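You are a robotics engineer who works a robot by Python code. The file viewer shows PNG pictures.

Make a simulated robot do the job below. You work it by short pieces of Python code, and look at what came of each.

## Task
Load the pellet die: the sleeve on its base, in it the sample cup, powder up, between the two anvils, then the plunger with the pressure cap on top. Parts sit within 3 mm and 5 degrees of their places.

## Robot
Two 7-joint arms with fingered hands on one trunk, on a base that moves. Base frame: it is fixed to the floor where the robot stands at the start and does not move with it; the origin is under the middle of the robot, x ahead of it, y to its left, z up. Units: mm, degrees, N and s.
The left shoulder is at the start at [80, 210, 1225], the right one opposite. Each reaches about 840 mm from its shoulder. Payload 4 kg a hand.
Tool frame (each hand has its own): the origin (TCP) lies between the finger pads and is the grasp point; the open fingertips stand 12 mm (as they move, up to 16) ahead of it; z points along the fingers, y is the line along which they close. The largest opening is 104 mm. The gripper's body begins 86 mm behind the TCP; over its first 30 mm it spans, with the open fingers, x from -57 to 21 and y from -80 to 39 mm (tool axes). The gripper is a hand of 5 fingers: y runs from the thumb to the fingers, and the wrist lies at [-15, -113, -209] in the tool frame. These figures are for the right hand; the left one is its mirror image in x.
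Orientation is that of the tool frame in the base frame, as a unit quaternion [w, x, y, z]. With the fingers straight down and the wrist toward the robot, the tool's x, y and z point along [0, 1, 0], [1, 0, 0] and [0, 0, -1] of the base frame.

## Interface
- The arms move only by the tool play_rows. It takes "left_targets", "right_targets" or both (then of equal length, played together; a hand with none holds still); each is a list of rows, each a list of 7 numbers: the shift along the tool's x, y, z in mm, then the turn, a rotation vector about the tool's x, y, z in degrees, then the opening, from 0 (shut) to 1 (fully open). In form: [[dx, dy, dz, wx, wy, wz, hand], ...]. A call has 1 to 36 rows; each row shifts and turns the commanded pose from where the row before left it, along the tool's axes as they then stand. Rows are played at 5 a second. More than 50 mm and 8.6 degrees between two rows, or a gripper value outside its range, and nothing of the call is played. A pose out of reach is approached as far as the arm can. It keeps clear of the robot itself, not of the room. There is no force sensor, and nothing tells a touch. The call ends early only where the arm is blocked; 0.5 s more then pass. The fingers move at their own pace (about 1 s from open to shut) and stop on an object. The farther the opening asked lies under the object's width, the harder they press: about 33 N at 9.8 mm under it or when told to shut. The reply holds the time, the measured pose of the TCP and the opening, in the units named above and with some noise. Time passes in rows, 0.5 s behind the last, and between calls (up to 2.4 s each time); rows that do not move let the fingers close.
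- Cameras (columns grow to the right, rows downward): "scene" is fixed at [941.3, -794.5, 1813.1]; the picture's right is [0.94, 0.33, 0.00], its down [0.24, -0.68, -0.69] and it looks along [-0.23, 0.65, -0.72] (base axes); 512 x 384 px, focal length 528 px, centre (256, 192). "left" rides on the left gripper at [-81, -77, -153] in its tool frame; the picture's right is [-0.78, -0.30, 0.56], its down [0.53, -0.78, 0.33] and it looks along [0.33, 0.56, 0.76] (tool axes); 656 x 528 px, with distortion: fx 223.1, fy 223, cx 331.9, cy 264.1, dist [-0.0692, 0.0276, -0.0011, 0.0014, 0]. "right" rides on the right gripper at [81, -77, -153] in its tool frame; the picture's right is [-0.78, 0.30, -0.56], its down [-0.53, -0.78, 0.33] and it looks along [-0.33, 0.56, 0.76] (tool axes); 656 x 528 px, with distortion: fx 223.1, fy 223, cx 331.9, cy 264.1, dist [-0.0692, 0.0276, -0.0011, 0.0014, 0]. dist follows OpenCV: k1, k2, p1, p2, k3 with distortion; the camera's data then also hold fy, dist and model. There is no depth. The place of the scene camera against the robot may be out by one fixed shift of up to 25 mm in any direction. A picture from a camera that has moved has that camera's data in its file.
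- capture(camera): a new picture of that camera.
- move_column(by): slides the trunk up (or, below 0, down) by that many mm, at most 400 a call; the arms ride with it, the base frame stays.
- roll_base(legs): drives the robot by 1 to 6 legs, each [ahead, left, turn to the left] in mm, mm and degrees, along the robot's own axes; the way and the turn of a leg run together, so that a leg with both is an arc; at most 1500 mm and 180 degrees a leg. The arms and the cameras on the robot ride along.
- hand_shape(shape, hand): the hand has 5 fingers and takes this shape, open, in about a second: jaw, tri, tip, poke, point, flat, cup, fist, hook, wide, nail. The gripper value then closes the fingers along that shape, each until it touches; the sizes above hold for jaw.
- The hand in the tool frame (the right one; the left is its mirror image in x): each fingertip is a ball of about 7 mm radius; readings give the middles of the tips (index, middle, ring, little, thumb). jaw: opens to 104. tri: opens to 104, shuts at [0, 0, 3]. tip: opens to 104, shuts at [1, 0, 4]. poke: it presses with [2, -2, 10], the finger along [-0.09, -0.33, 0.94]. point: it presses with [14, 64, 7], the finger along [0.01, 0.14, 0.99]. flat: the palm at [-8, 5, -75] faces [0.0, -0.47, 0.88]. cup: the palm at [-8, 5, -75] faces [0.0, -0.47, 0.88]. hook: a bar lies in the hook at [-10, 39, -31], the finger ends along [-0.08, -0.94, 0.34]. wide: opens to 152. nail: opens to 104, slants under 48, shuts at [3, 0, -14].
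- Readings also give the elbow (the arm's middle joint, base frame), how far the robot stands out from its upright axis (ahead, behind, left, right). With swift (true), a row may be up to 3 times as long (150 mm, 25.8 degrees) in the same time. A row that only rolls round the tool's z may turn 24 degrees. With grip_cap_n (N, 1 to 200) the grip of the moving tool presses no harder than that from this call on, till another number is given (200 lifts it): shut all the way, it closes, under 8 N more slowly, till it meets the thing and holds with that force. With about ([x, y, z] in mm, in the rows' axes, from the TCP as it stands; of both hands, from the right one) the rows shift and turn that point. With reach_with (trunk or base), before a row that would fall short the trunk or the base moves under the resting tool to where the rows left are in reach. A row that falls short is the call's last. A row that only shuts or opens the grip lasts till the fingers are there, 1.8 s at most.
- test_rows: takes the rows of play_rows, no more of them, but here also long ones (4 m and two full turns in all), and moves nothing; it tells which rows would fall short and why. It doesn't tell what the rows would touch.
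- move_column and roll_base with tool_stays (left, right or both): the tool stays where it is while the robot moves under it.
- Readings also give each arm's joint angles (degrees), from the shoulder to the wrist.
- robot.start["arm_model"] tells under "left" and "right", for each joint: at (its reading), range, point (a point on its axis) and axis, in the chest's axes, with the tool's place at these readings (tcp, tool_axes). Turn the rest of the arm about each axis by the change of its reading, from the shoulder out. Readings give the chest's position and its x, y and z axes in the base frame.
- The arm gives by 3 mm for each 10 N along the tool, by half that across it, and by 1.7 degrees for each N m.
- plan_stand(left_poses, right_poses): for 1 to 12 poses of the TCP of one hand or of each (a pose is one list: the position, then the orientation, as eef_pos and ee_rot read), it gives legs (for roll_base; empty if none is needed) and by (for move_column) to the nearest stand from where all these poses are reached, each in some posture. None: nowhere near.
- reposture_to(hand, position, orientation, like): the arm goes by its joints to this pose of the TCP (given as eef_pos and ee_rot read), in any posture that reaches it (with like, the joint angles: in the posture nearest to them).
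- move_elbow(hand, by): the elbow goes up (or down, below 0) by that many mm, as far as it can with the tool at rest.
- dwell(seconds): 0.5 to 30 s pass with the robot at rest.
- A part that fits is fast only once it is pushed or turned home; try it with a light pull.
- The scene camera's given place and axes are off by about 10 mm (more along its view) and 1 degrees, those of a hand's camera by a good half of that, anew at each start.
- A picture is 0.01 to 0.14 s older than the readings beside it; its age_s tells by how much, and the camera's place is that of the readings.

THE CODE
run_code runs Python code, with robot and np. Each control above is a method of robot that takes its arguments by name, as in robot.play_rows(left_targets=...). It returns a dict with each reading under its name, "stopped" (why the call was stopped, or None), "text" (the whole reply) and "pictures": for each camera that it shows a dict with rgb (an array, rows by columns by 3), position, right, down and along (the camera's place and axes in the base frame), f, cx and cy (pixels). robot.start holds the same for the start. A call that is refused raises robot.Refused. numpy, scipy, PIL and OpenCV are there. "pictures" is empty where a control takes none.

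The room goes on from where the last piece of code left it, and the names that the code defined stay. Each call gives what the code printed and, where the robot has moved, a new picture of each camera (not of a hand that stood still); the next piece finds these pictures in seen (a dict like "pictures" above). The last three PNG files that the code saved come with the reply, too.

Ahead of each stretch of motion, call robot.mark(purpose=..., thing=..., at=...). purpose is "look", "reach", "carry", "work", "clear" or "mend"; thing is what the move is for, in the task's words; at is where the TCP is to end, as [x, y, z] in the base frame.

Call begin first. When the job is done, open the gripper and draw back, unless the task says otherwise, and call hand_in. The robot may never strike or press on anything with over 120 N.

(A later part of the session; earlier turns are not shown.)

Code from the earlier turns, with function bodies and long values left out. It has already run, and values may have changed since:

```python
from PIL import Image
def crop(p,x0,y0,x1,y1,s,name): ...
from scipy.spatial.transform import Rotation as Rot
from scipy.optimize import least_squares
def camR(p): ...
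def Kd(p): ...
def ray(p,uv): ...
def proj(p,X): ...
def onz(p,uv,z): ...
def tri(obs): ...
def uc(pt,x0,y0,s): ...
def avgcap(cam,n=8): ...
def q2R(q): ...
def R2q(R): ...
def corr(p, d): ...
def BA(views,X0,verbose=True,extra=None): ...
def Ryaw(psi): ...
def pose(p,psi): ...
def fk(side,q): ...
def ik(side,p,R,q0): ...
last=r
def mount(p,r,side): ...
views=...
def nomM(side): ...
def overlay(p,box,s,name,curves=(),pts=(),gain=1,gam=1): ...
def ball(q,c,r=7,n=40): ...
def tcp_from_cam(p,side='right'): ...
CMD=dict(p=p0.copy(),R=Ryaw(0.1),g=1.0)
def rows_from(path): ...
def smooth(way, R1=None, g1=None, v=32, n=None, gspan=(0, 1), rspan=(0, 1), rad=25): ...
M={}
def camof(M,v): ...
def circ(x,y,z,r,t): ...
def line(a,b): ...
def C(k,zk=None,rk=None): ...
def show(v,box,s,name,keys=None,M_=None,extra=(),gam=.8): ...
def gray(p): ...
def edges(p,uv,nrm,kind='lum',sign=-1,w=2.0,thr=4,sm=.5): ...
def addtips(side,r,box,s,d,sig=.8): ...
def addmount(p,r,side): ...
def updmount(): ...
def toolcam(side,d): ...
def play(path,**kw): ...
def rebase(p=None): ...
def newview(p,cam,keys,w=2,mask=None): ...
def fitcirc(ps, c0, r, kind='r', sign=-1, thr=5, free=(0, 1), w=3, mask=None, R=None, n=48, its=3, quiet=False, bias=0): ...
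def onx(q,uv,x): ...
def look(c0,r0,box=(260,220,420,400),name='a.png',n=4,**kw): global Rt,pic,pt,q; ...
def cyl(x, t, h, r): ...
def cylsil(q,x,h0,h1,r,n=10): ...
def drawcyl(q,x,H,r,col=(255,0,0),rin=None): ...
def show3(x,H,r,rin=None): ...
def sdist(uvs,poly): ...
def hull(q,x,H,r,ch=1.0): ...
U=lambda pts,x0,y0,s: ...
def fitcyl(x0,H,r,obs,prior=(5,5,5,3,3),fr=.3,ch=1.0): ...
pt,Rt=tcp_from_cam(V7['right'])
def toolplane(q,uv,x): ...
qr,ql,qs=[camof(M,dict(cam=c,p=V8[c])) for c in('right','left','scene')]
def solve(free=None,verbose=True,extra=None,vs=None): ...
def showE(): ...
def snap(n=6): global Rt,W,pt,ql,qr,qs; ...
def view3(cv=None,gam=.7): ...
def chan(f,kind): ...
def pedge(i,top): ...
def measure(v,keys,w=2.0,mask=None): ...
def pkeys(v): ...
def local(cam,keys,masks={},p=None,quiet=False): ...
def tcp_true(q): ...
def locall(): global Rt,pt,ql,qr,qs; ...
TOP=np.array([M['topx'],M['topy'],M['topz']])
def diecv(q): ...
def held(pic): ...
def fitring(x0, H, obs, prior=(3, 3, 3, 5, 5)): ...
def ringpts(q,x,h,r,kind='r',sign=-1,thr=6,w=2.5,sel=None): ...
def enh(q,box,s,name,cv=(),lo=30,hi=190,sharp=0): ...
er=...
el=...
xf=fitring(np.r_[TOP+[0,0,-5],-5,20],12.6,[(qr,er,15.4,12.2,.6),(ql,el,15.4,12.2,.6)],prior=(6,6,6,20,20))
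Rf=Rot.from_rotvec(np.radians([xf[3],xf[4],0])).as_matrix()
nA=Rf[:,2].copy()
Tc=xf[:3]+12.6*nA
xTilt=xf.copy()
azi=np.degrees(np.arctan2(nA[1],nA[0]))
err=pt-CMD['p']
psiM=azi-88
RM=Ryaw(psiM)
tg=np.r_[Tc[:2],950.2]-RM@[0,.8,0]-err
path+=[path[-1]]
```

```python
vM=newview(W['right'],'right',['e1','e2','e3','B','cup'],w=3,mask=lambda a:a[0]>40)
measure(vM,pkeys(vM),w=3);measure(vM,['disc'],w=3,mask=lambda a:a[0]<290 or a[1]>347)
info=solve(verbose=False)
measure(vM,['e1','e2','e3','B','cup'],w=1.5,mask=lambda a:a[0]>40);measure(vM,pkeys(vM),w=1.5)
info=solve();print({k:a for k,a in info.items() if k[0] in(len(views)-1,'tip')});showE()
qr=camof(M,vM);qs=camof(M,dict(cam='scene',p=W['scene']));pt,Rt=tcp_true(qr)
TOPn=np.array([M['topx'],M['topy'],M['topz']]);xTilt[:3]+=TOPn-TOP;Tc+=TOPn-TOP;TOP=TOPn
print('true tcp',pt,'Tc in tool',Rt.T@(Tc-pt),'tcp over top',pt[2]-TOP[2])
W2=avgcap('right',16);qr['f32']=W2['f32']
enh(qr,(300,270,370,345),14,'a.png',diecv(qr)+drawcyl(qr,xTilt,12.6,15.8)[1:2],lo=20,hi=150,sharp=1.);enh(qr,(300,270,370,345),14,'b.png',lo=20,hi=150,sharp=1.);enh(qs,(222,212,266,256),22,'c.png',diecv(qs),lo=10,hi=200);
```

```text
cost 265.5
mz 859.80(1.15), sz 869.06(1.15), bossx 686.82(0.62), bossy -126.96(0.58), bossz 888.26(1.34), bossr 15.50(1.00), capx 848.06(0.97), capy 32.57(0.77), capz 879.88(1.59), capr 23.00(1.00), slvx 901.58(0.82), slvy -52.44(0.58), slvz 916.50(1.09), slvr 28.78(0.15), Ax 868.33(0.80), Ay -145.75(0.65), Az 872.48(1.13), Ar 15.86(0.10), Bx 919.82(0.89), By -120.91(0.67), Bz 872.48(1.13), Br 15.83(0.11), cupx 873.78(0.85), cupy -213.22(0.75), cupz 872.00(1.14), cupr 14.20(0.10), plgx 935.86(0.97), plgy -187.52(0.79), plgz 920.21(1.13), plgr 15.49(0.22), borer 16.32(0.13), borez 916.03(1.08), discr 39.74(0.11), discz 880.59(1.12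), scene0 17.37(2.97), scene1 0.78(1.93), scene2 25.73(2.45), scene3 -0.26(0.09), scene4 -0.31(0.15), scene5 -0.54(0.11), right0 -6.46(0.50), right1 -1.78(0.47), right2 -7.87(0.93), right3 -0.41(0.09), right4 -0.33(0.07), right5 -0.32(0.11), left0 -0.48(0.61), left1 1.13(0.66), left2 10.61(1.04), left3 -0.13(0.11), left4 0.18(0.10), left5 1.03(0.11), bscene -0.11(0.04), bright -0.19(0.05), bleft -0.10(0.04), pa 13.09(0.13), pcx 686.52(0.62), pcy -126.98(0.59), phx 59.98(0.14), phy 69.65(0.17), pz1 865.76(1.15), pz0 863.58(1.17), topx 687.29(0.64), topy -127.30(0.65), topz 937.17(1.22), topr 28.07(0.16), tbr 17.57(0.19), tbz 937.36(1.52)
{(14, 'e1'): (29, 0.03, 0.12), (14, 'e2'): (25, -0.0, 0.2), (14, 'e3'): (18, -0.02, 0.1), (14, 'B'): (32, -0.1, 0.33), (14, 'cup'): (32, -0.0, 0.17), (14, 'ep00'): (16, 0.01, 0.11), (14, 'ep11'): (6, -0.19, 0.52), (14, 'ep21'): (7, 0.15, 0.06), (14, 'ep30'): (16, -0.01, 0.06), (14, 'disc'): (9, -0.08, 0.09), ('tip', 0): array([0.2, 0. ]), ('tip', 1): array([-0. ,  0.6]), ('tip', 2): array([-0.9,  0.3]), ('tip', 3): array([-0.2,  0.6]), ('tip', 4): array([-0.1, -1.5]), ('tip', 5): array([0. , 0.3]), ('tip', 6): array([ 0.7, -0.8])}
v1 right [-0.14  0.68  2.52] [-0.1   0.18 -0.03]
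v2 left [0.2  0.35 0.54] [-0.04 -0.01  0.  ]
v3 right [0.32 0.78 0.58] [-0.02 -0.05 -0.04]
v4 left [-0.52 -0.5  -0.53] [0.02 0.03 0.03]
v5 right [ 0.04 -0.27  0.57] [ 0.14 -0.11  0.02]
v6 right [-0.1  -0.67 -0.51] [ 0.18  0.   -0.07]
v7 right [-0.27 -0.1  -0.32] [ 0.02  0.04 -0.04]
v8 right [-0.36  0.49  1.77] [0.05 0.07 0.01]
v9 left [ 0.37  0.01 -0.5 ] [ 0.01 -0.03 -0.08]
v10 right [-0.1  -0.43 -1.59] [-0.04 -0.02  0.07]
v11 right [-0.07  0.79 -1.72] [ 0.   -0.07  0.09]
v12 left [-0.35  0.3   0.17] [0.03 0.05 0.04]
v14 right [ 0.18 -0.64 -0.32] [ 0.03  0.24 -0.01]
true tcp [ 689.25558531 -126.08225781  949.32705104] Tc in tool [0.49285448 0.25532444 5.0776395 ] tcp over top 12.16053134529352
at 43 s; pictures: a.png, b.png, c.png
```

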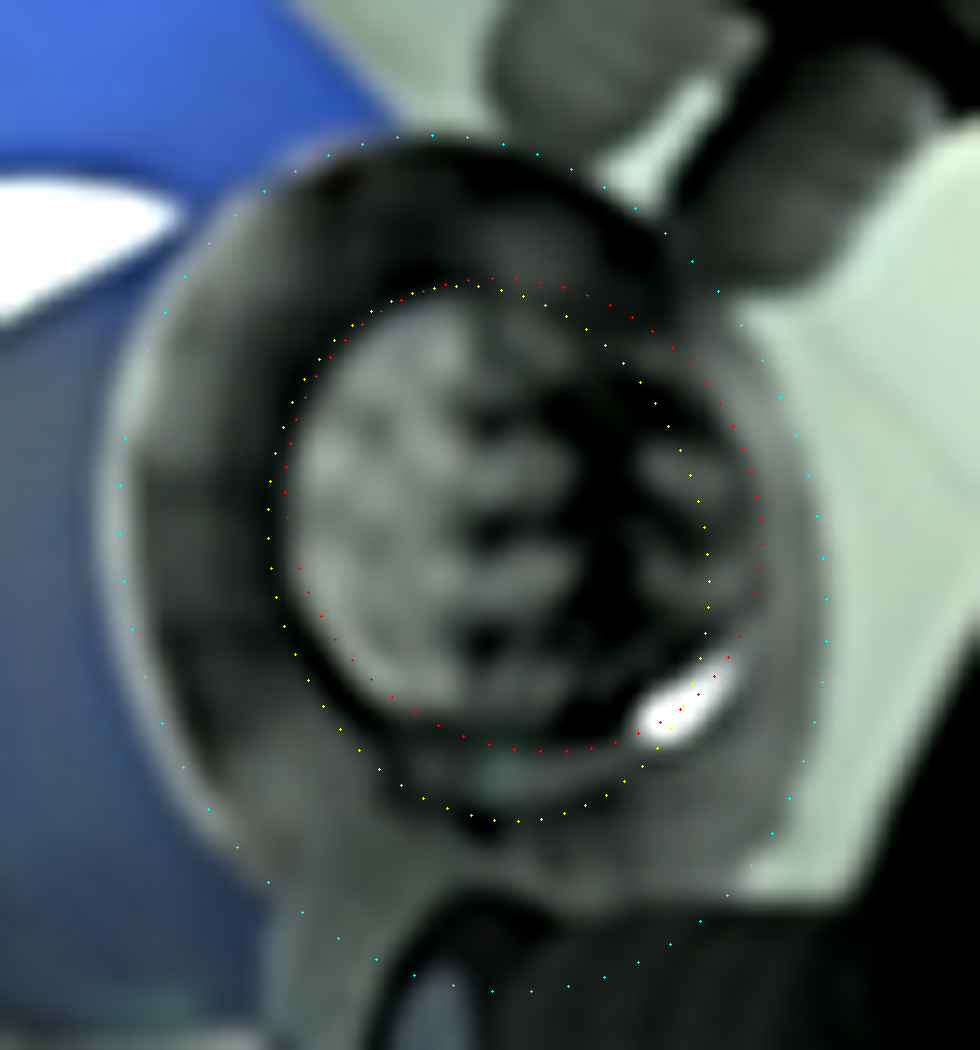

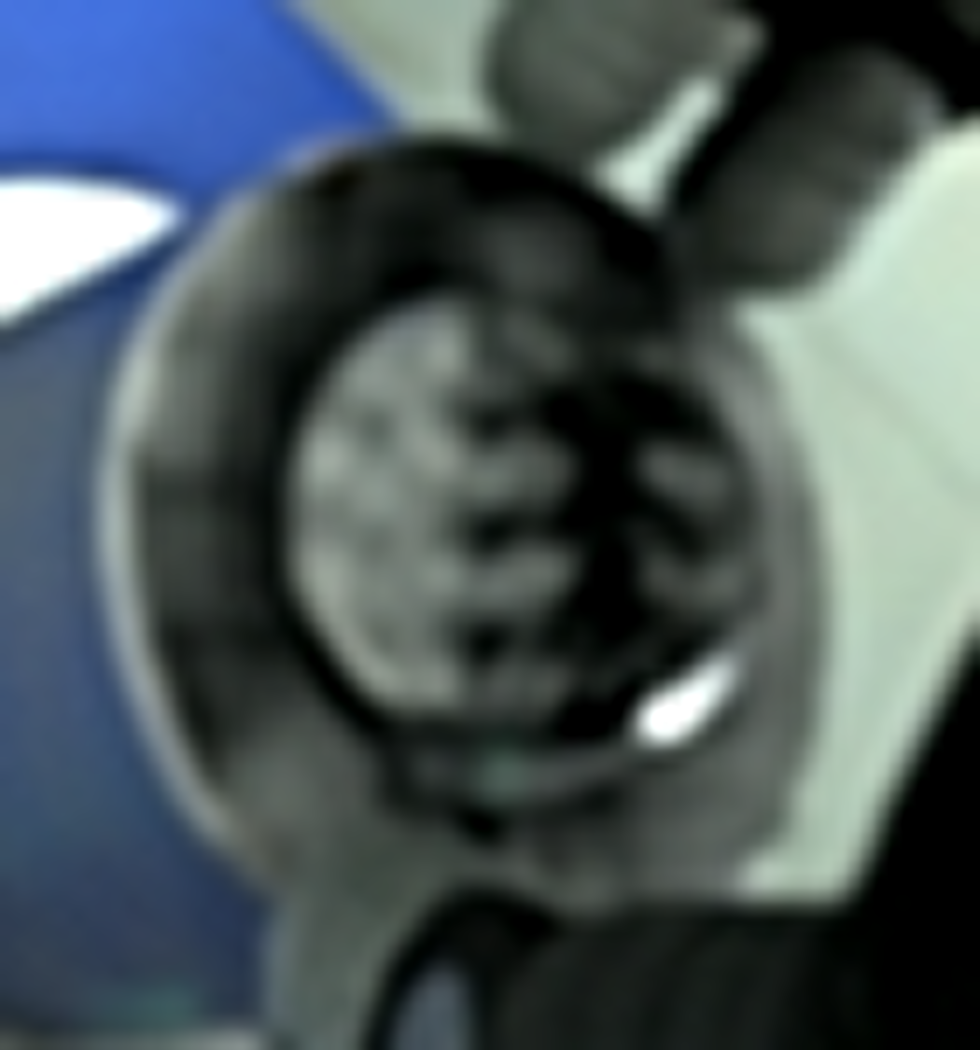

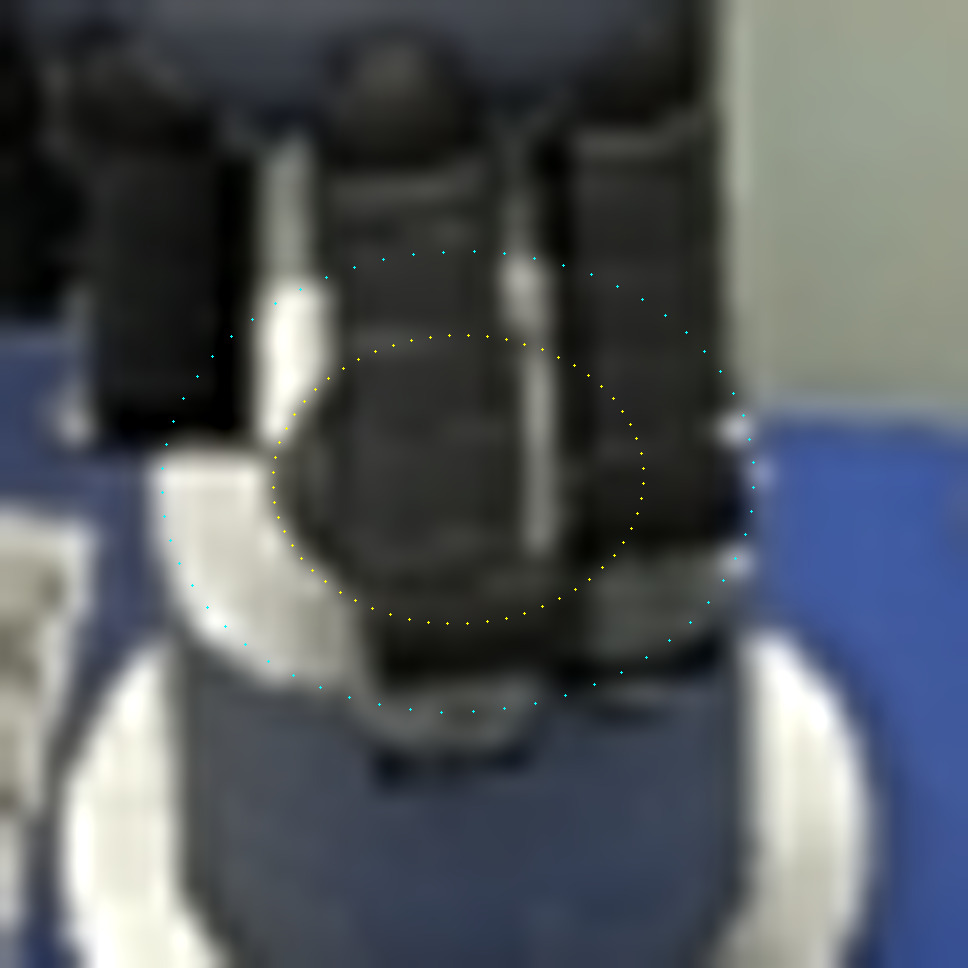

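```python
p0=CMD['p']+RM@[0.2,-0.3,1.3]
r=play([(p0,RM,0.42),(p0,RM,0.42),(p0,RM,0.19)],grip_cap_n=5)
snap(10)
def locr(discmask=lambda a:a[0]<290 or a[1]>347,keys=('plate','disc','e1','e2','e3')):
    global qr,pt,Rt
    qr=local('right',list(keys),{'disc':discmask,'e1':lambda a:40<a[0]<330,'e3':lambda a:a[1]<215 and a[0]>40,'e2':lambda a:a[0]<330});pt,Rt=tcp_true(qr)
    print('true tcp',pt.round(2),'cmd',CMD['p'].round(2),'over top',(pt-TOP).round(2))
locr()
enh(qr,(300,270,370,345),14,'a.png',diecv(qr)+drawcyl(qr,xTilt,12.6,15.8)[1:2],lo=20,hi=150,sharp=1.);
```

```text
t 45.2 stopped None cmd [ 689.9 -125.   948.7] cam-tcp [ 687.78 -125.21  949.13] read [689.4, -125.3, 949.0] rot err [-0.1   0.05  0.11]
 open 28.9 [[8.4, 19.3, 3.2], [-8.7, 21.3, 3.7], [-25.4, -6.8, -62.6], [-35.9, -8.0, -68.6], [0.2, -19.1, 2.2]] q [23.2, 86.6, -101.6, 104.3, 61.6, -109.8, 142.3] elbow [599.1, -324.7, 1210.2]
right dpos [ 1.61 -0.45 -0.37] drot [0.09 0.17 0.01] rms 0.54 {'ep00': 16, 'ep11': 7, 'ep21': 7, 'ep30': 16, 'disc': 11, 'e1': 29, 'e2': 25, 'e3': 18}
true tcp [ 688.94 -125.41  948.69] cmd [ 689.88 -125.01  948.67] over top [ 1.65  1.88 11.52]
at 45 s; pictures: scene, right, a.png
```

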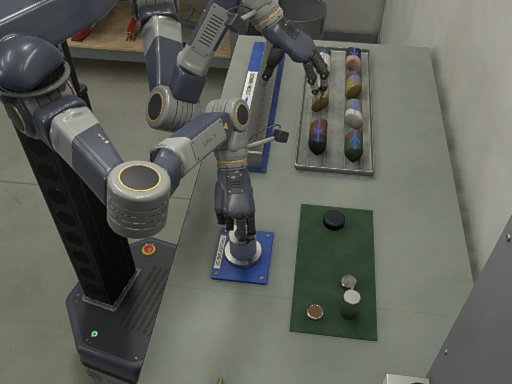

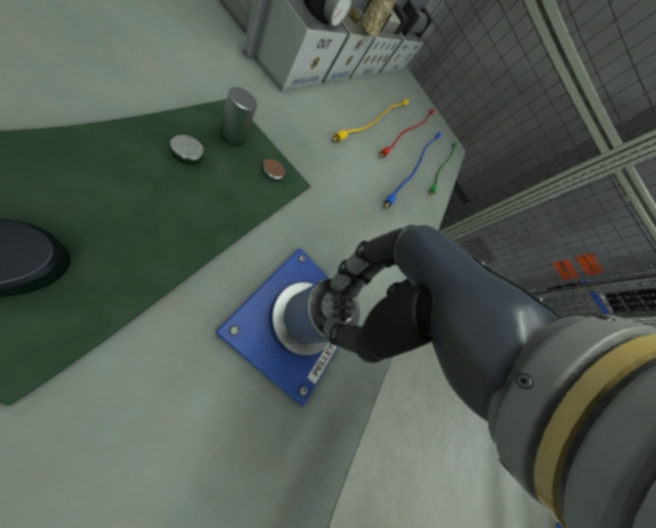

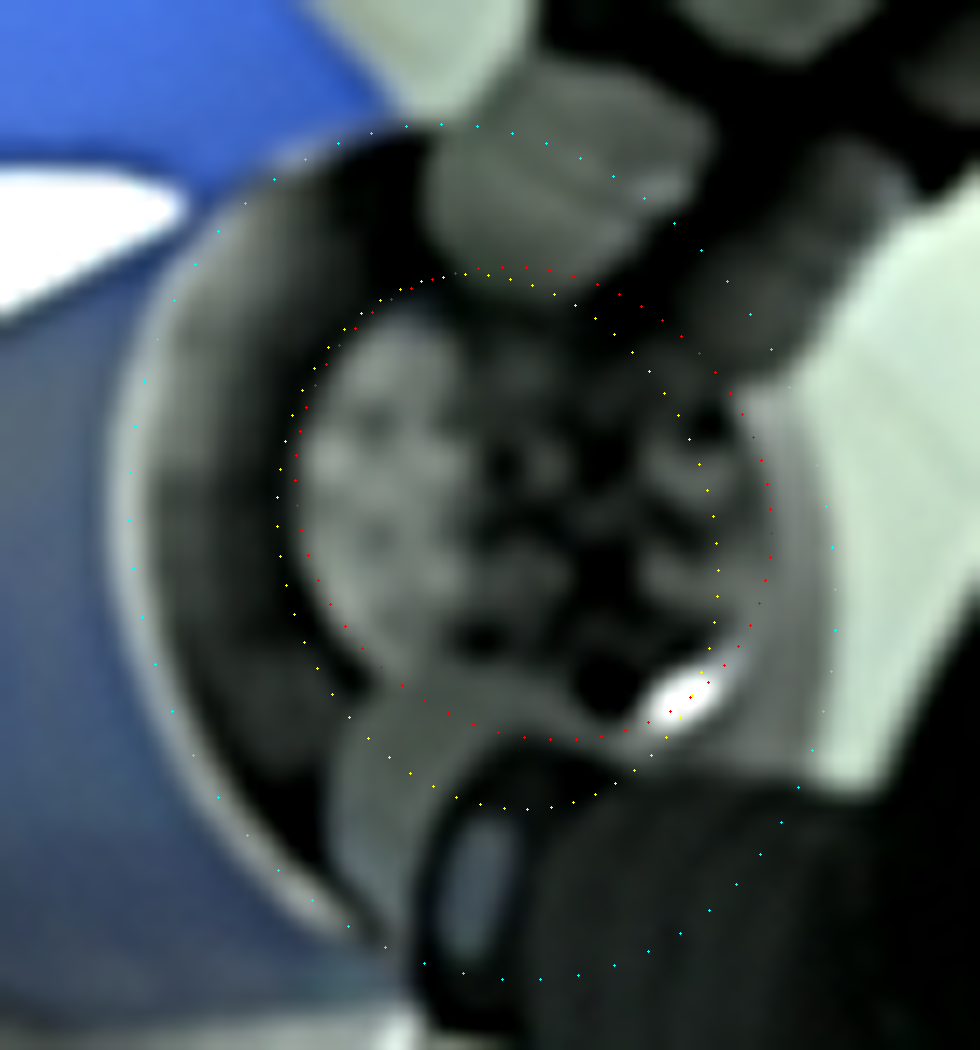

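```python
p0=CMD['p'].copy();ptg,Rtg=pt.copy(),Rt.copy()
r=play([(p0+[0,0,z],RM,0.19) for z in(1,4,9,13,15)])
snap(10);locr()
xh=xTilt.copy();xh[:3]+=pt-ptg
enh(qr,(300,270,370,345),14,'a.png',diecv(qr)+drawcyl(qr,xh,12.6,15.8)[1:2],lo=20,hi=150,sharp=1.);enh(W['scene'],(222,205,266,256),20,'c.png',lo=10,hi=200);
```

```text
t 46.7 stopped None cmd [ 689.9 -125.   963.7] cam-tcp [ 690.86 -124.35  962.38] read [690.2, -124.4, 963.3] rot err [-0.16 -0.03  0.11]
 open 22.3 [[9.0, 17.5, 2.6], [-7.6, 17.1, 2.4], [-25.6, -6.9, -57.9], [-36.0, -7.9, -63.1], [0.2, -12.8, 1.6]] q [21.6, 96.0, -105.4, 104.9, 70.7, -104.3, 144.8] elbow [601.5, -316.1, 1258.0]
right dpos [-0.82 -0.93  0.09] drot [ 0.09  0.18 -0.02] rms 0.55 {'ep00': 16, 'ep11': 10, 'ep21': 7, 'ep30': 16, 'disc': 9, 'e1': 30, 'e2': 24, 'e3': 19}
true tcp [ 689.5  -125.05  962.44] cmd [ 689.88 -125.01  963.67] over top [ 2.21  2.25 25.27]
at 47 s; pictures: scene, right, a.png, c.png
```

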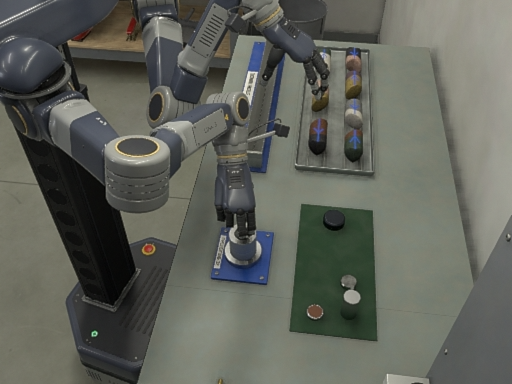

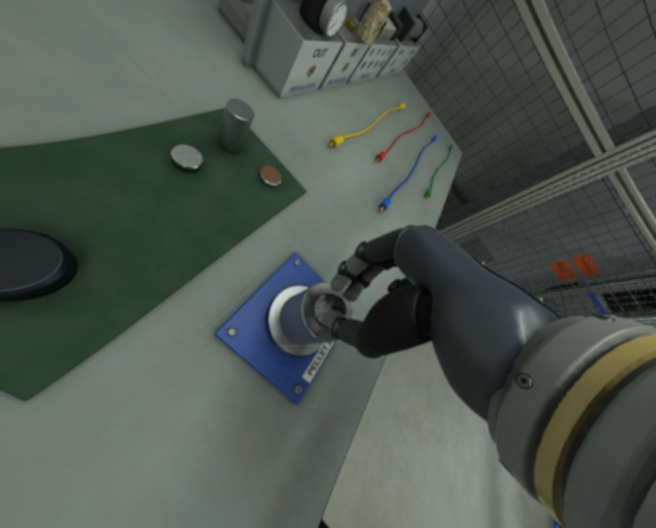

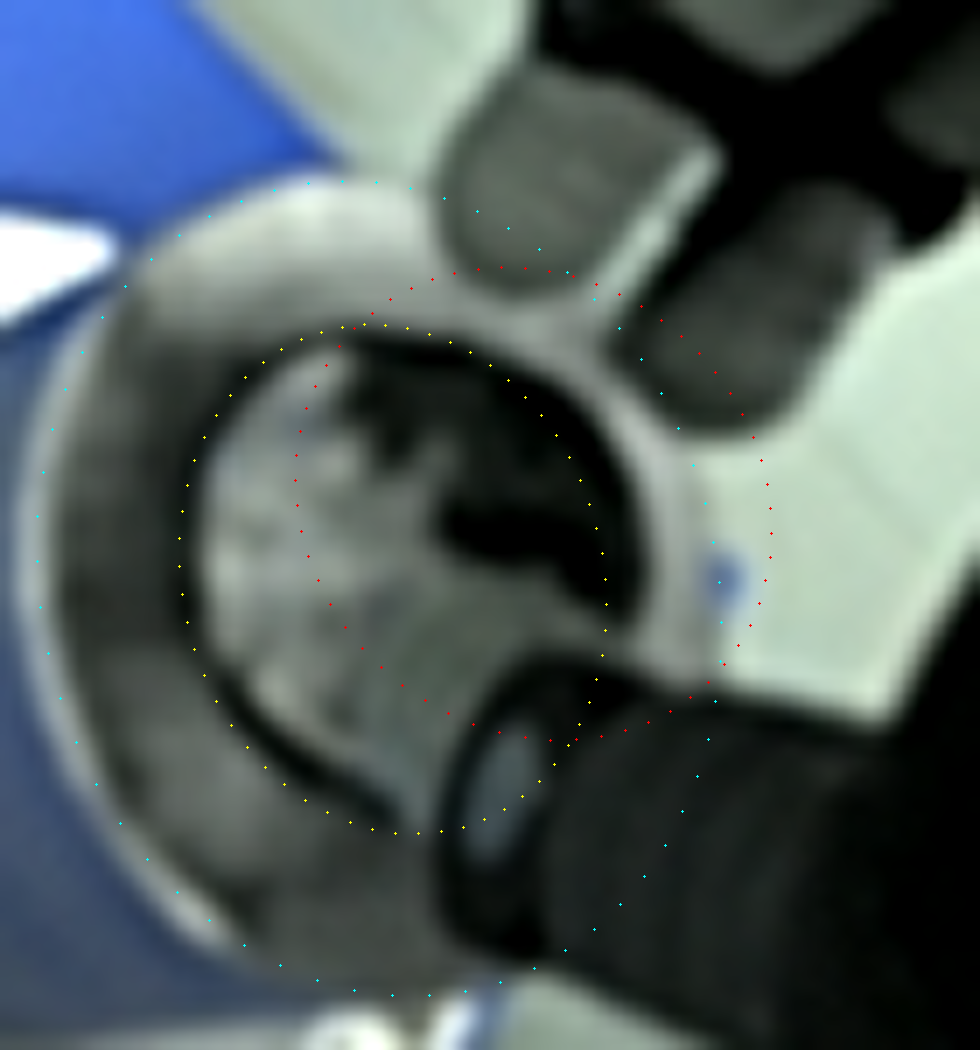

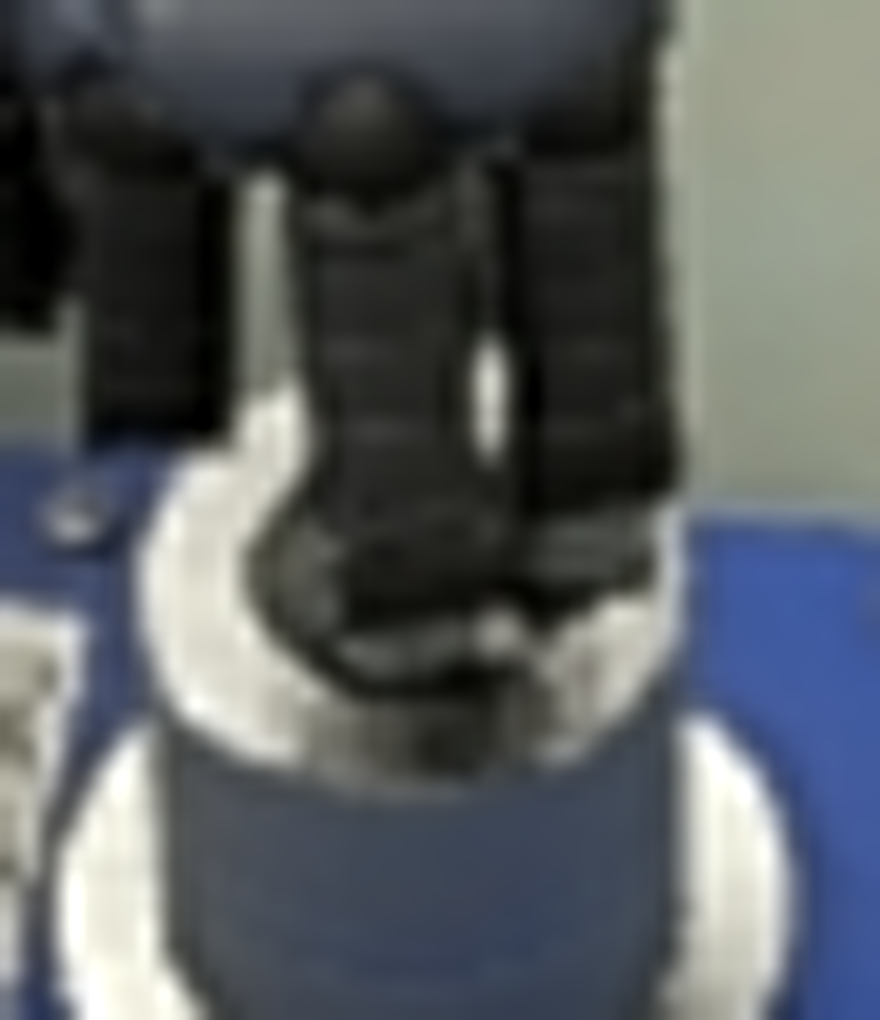

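```python
W2=avgcap('right',24);qr['f32']=W2['f32']
enh(qr,(305,285,355,335),20,'a.png',diecv(qr)+drawcyl(qr,xTilt,12.6,15.8)[1:2],lo=15,hi=150,sharp=1.5);enh(qr,(305,285,355,335),20,'b.png',lo=10,hi=120,sharp=1.5);
```

```text
at 47 s; pictures: a.png, b.png
```

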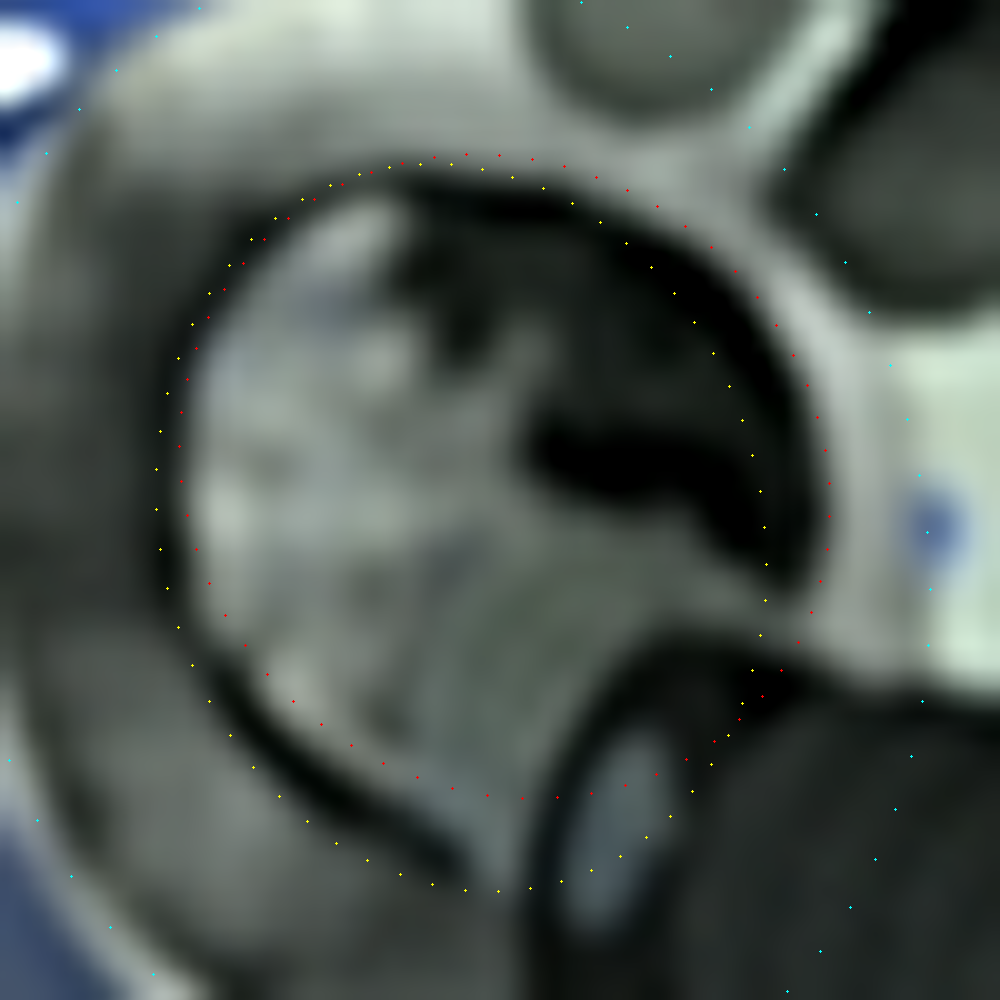

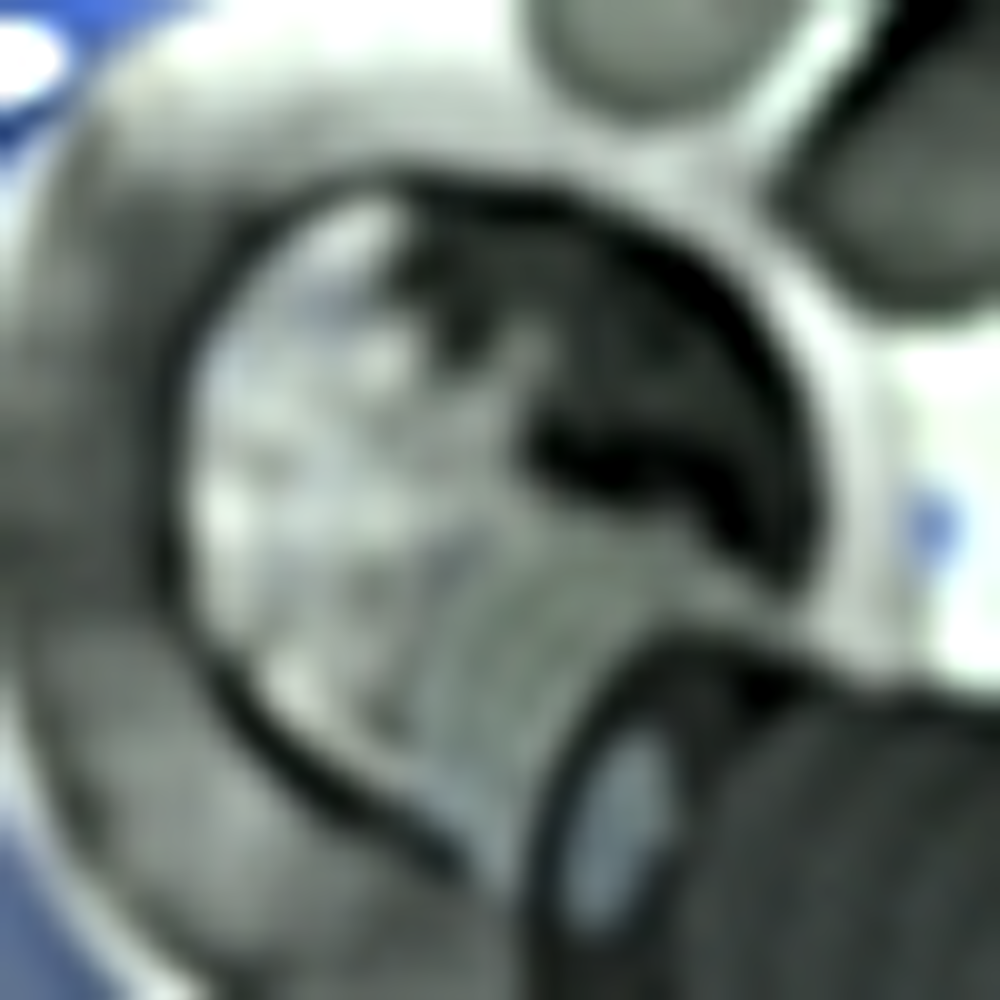

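```python
er=U([(370,197),(290,245),(215,340),(187,480),(200,600),(260,700),(330,765),(420,805),(560,192),(660,228),(750,295),(805,400),(828,510),(812,590)],305,285,20)
def fitseat(x0,obs,H=12.6):
    # as fitring, with the middle of the disc held near the bore's axis
    t=np.linspace(0,2*np.pi,120)
    def f(d):
        y=x0+d;n=Rot.from_rotvec(np.radians([y[3],y[4],0])).as_matrix()[:,2];c=y[:3]+H/2*n-TOP
        return np.r_[np.concatenate([sdist(uv,proj(q,cyl(y,t,h,r)))/sg for q,uv,r,h,sg in obs]),(c[:2]-.5*n[:2]/np.hypot(*n[:2]))/.3,d/[6,6,6,20,20]]
    s=least_squares(f,np.zeros(5),lambda d:np.array([(f(d+e)-f(d-e))/.1 for e in np.eye(5)*.05]).T,loss='soft_l1');y=x0+s.x
    n=Rot.from_rotvec(np.radians([y[3],y[4],0])).as_matrix()[:,2]
    print('foot',(y[:3]-TOP).round(2),'top centre',(y[:3]+H*n-TOP).round(2),'tilt',np.degrees(np.arccos(n[2])).round(1),'toward',np.degrees(np.arctan2(n[1],n[0])).round(1),'sd',np.sqrt(np.diag(np.linalg.pinv(s.jac.T@s.jac))).round(2),'rms',s.fun.std().round(2));return y,n
for rr,hh in((15.8,12.0),(15.4,12.2)): xT2,nA=fitseat(xTilt,[(qr,er,rr,hh,.5)])
enh(qr,(305,285,355,335),20,'a.png',diecv(qr)+drawcyl(qr,xT2,12.6,15.8),lo=15,hi=150,sharp=1.5);
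```

```text
foot [-1.17 -0.84 -5.26] top centre [1.43 1.56 6.83] tilt 16.3 toward 42.6 sd [0.58 0.37 0.58 1.76 3.13] rms 0.46
foot [-1.33 -1.25 -4.52] top centre [1.73 2.05 7.25] tilt 20.9 toward 47.2 sd [0.55 0.4  0.62 2.1  3.34] rms 0.35
at 47 s; pictures: a.png
```

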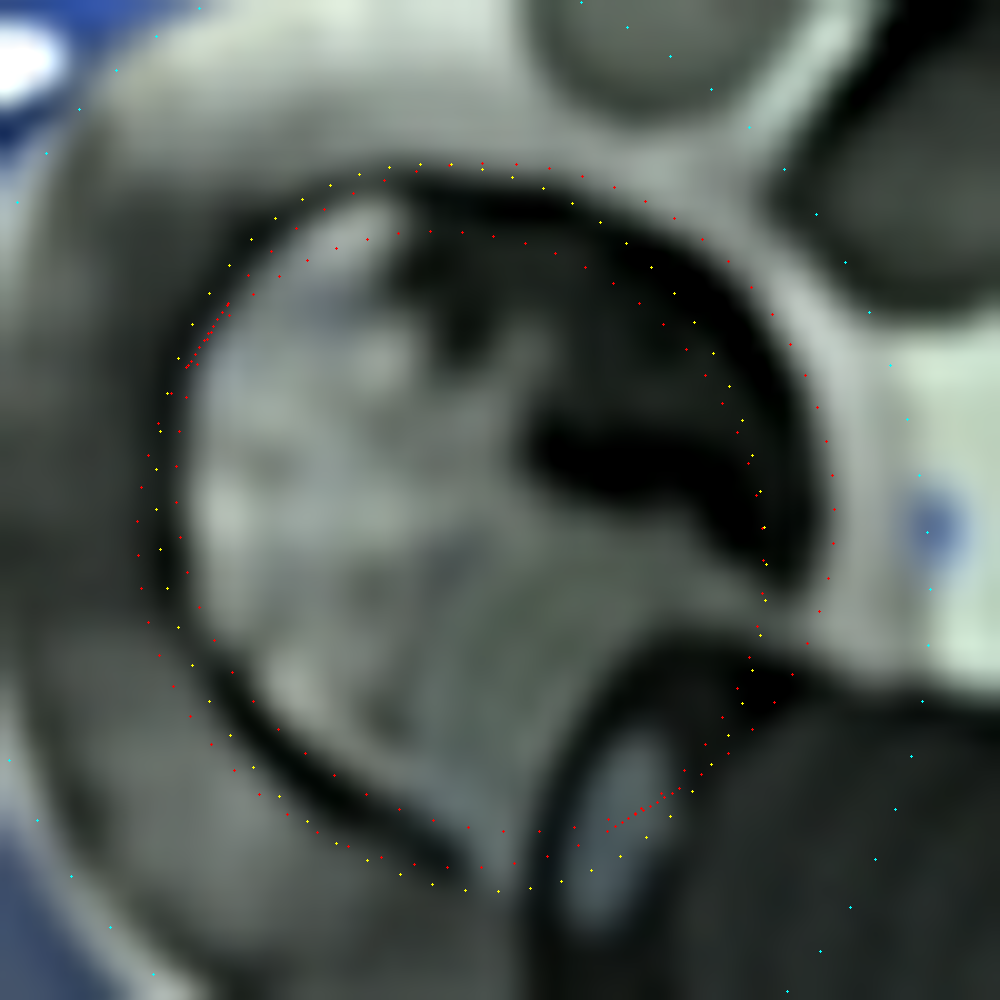

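```python
nA=np.array([np.sin(np.radians(19))*np.cos(np.radians(45)),np.sin(np.radians(19))*np.sin(np.radians(45)),np.cos(np.radians(19))])
Tc=TOP+[1.6,1.8,7.0];low=np.array([nA[0],nA[1],0]);low/=np.linalg.norm(low)
G=Tc-5.0*low
err=pt-CMD['p']
robot.mark(purpose='mend',thing='first anvil',at=[G[0],G[1],TOP[2]+10])
r=robot.hand_shape(shape='tip',hand='right');print(r['right_fingertips'],r['right_opening']);CMD['g']=1.0
RM=Ryaw(-45)
tg=np.r_[G[:2],TOP[2]+16]-RM@[0.5,0,0]-[err[0],err[1],-0.5]
path=smooth([tg],RM,0.385,n=5,gspan=(0,.7));path+=[path[-1]]*2
r=play(path)
snap(10);locr()
print('G in tool',(Rt.T@(G-pt)).round(2))
tc=toolcam('right',np.array([M['right%d'%j] for j in range(6)]))
enh(qr,(300,270,370,345),14,'a.png',diecv(qr)+drawcyl(qr,xT2,12.6,15.8)[1:2]+[(ball(tc,last['right_fingertips'][i],6.5),(0,255,0)) for i in(0,4)],lo=20,hi=150,sharp=1.);
```

```text
[[2.5, 57.0, 2.8], [-8.5, -4.2, -46.6], [-25.1, -7.4, -55.5], [-36.7, -8.6, -62.2], [0.3, -58.1, 1.2]] 92.5
t 49.5 stopped None cmd [ 685.4 -129.4  953.7] cam-tcp [ 684.6  -130.31  953.57] read [685.2, -130.6, 954.6] rot err [-0.53  0.18  0.13]
 open 40.5 [[0.1, 24.9, 3.5], [-9.1, -4.1, -47.4], [-24.9, -7.9, -56.1], [-36.7, -8.6, -62.2], [-0.7, -26.2, 3.0]] q [26.6, 96.7, -109.5, 112.8, 61.1, -95.3, 133.9] elbow [587.4, -341.5, 1268.9]
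right dpos [ 1.03 -0.15 -0.26] drot [ 0.05  0.14 -0.04] rms 0.59 {'ep00': 16, 'ep11': 11, 'ep21': 6, 'ep31': 16, 'disc': 12, 'e1': 29, 'e2': 22, 'e3': 24}
true tcp [ 685.17 -130.31  953.21] cmd [ 685.38 -129.35  953.67] over top [-2.12 -3.01 16.04]
G in tool [ 1.12 -0.79  9.03]
at 50 s; pictures: scene, right, a.png
```

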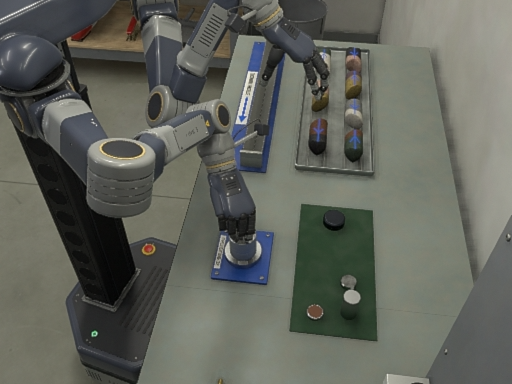

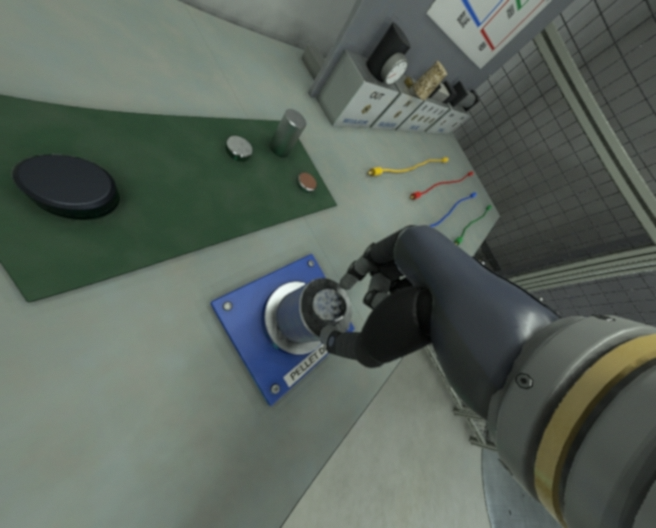

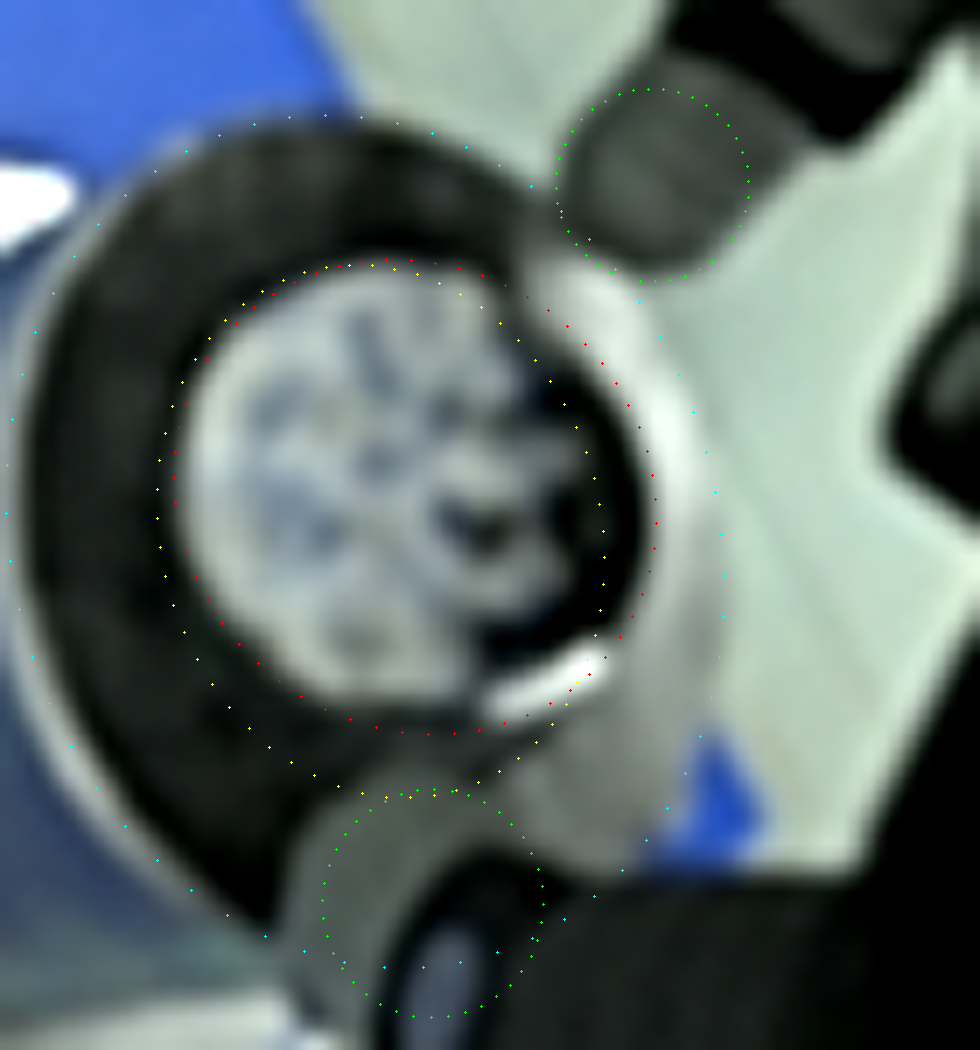

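```python
p0=CMD['p'].copy();RM=Ryaw(-39)
d=Rt@[0.3,-0.2,0]+[0,0,-6.8]
path=smooth([p0+d],RM,0.385,n=4);path+=[path[-1]]*2
r=play(path)
snap(8);locr()
enh(qr,(300,270,370,345),14,'a.png',diecv(qr)+drawcyl(qr,xT2,12.6,15.8)[1:2]+[(ball(tc,last['right_fingertips'][i],6.5),(0,255,0)) for i in(0,4)],lo=20,hi=150,sharp=1.);
print('Tc in tool',(Rt.T@(Tc-pt)).round(2))
```

```text
t 51.3 stopped None cmd [ 685.5 -129.   946.9] cam-tcp [ 684.61 -128.17  946.62] read [685.2, -129.8, 947.7] rot err [-0.41  0.07 -0.07]
 open 39.8 [[-0.2, 26.6, 4.5], [-8.6, -4.3, -53.1], [-24.8, -6.5, -60.7], [-36.0, -7.7, -66.9], [0.6, -26.3, 3.4]] q [27.9, 97.3, -111.4, 114.7, 58.0, -91.1, 130.5] elbow [584.3, -347.6, 1272.7]
right dpos [ 0.66 -1.45  0.9 ] drot [ 0.03 -0.01 -0.01] rms 0.44 {'ep00': 16, 'ep11': 11, 'ep21': 5, 'ep31': 16, 'disc': 15, 'e1': 26, 'e2': 12, 'e3': 26}
true tcp [ 685.27 -129.54  947.43] cmd [ 685.45 -129.    946.86] over top [-2.01 -2.24 10.26]
Tc in tool [5.44 0.25 3.23]
at 51 s; pictures: scene, right, a.png
```

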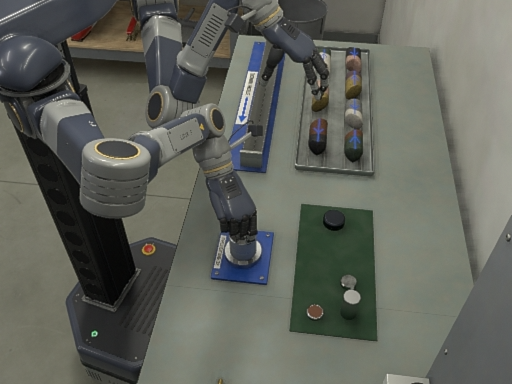

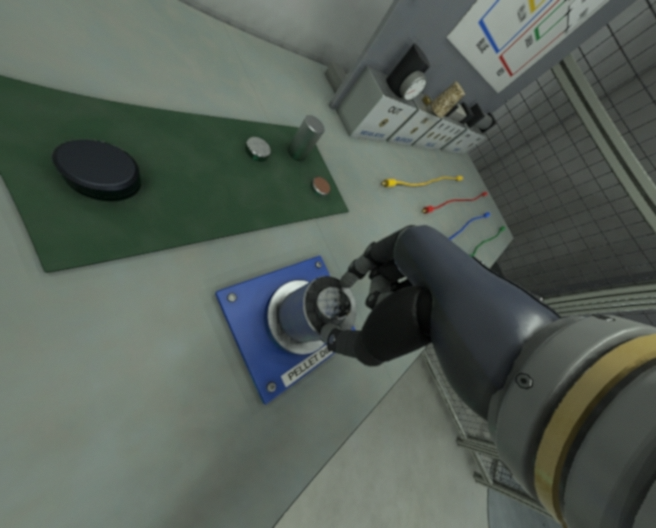

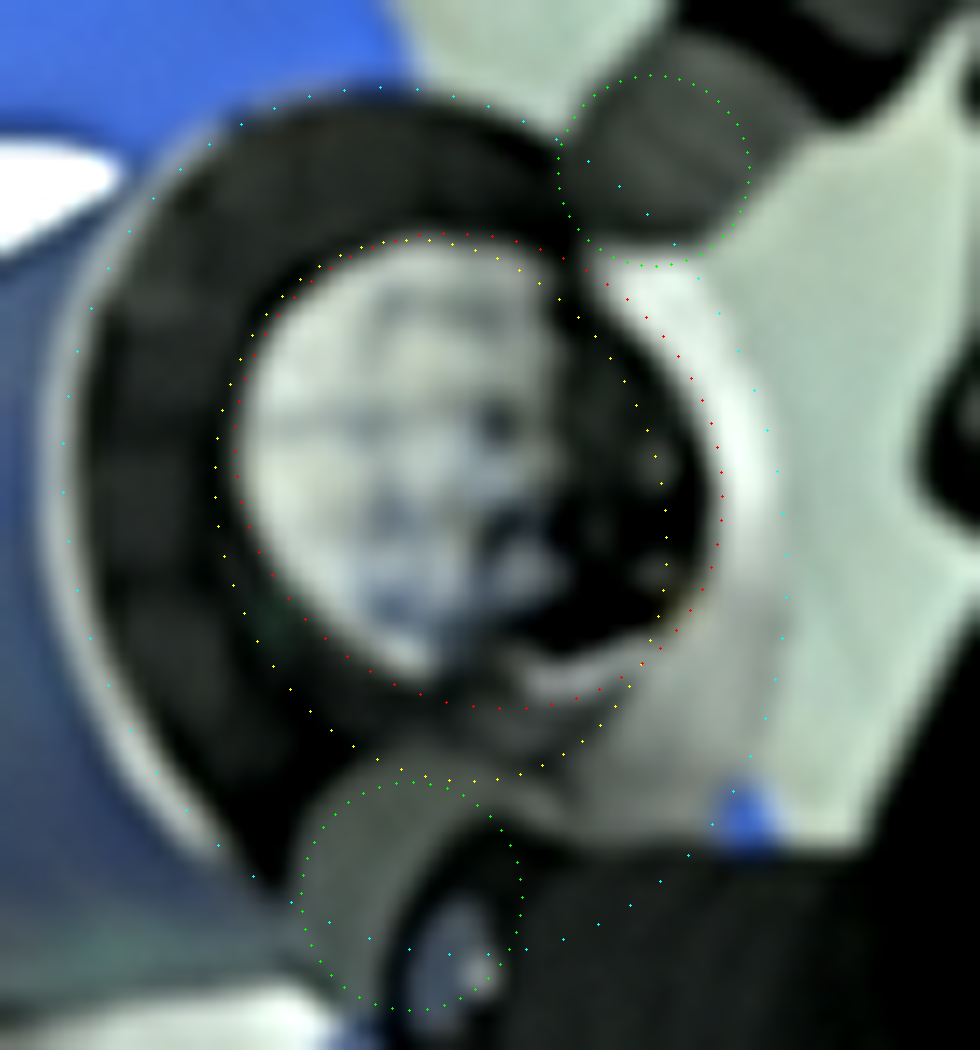

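```python
p0=CMD['p'].copy()
r=play([(p0,RM,0.16),(p0,RM,0.16),(p0,RM,0.16)],grip_cap_n=8)
snap(8);locr();picG=dict(qr)
enh(qr,(300,270,370,345),14,'a.png',diecv(qr)+drawcyl(qr,xT2,12.6,15.8)[1:2]+[(ball(tc,last['right_fingertips'][i],6.5),(0,255,0)) for i in(0,4)],lo=20,hi=150,sharp=1.);
print('Tc in tool',(Rt.T@(Tc-pt)).round(2))
```

```text
t 52.1 stopped None cmd [ 685.5 -129.   946.9] cam-tcp [ 684.91 -128.02  946.57] read [685.4, -129.7, 947.6] rot err [-0.39  0.12 -0.05]
 open 39.9 [[-0.2, 26.6, 4.5], [-9.5, -3.1, -53.8], [-24.8, -5.7, -60.1], [-36.8, -7.0, -67.3], [0.6, -26.3, 3.4]] q [28.0, 97.4, -111.3, 114.7, 58.1, -91.1, 130.4] elbow [584.3, -347.6, 1272.7]
right dpos [ 0.67 -1.15  0.71] drot [-0.03  0.08  0.02] rms 0.41 {'ep00': 16, 'ep11': 11, 'ep21': 4, 'ep31': 16, 'disc': 16, 'e1': 26, 'e2': 11, 'e3': 26}
true tcp [ 685.4  -129.24  947.31] cmd [ 685.45 -129.    946.86] over top [-1.89 -1.95 10.14]
Tc in tool [5.13 0.34 3.1 ]
at 52 s; pictures: scene, a.png
```

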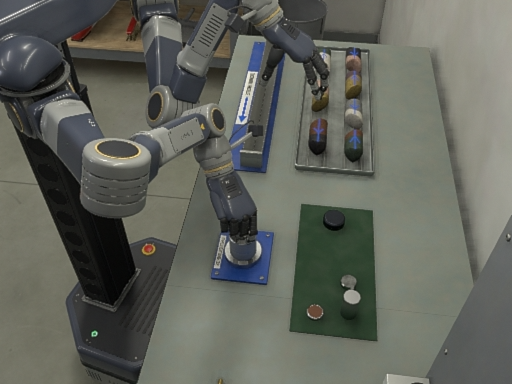

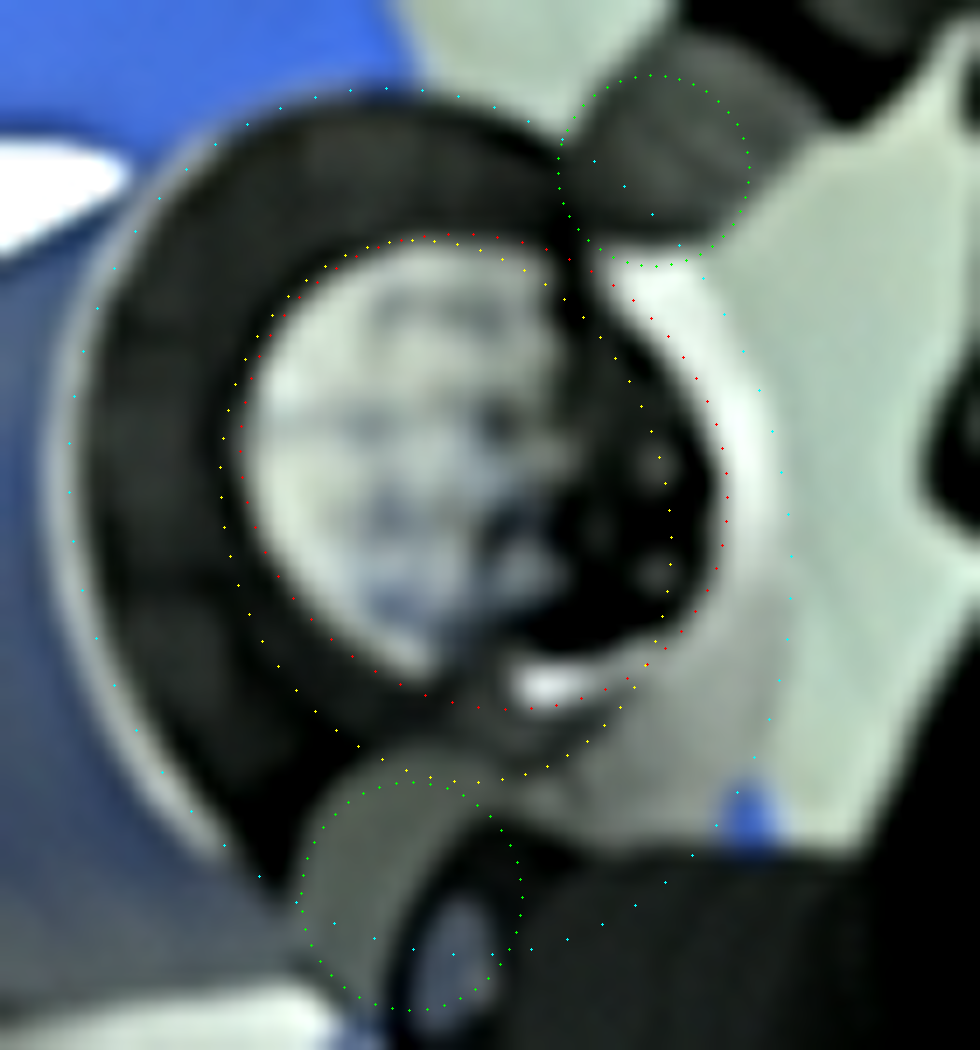

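```python
p0=CMD['p']+[0,0,1.3]-0.5*low
r=play([(p0,RM,0.16)]*6)
snap(8);locr();picG=dict(qr)
enh(qr,(300,270,370,345),14,'a.png',diecv(qr)+drawcyl(qr,xT2,12.6,15.8)[1:2]+[(ball(tc,last['right_fingertips'][i],6.5),(0,255,0)) for i in(0,4)],lo=20,hi=150,sharp=1.);
print('Tc in tool',(Rt.T@(Tc-pt)).round(2))
```

```text
t 53.4 stopped None cmd [ 685.1 -129.4  948.2] cam-tcp [ 685.45 -130.35  947.49] read [686.4, -130.2, 949.6] rot err [-0.4   0.16 -0.03]
 open 37.6 [[-0.5, 26.4, 3.3], [-9.5, -3.1, -53.8], [-25.4, -4.5, -62.5], [-36.8, -7.0, -67.3], [-0.4, -21.6, 1.9]] q [28.2, 97.5, -111.1, 114.8, 58.3, -91.1, 130.2] elbow [584.7, -347.3, 1271.6]
right dpos [0.87 0.09 0.98] drot [ 0.03  0.15 -0.07] rms 0.57 {'ep00': 16, 'ep11': 12, 'ep21': 4, 'ep31': 16, 'disc': 13, 'e1': 26, 'e2': 13, 'e3': 26}
true tcp [ 685.78 -130.18  948.37] cmd [ 685.1  -129.35  948.16] over top [-1.51 -2.89 11.21]
Tc in tool [ 5.63 -0.54  4.16]
at 53 s; pictures: scene, a.png
```

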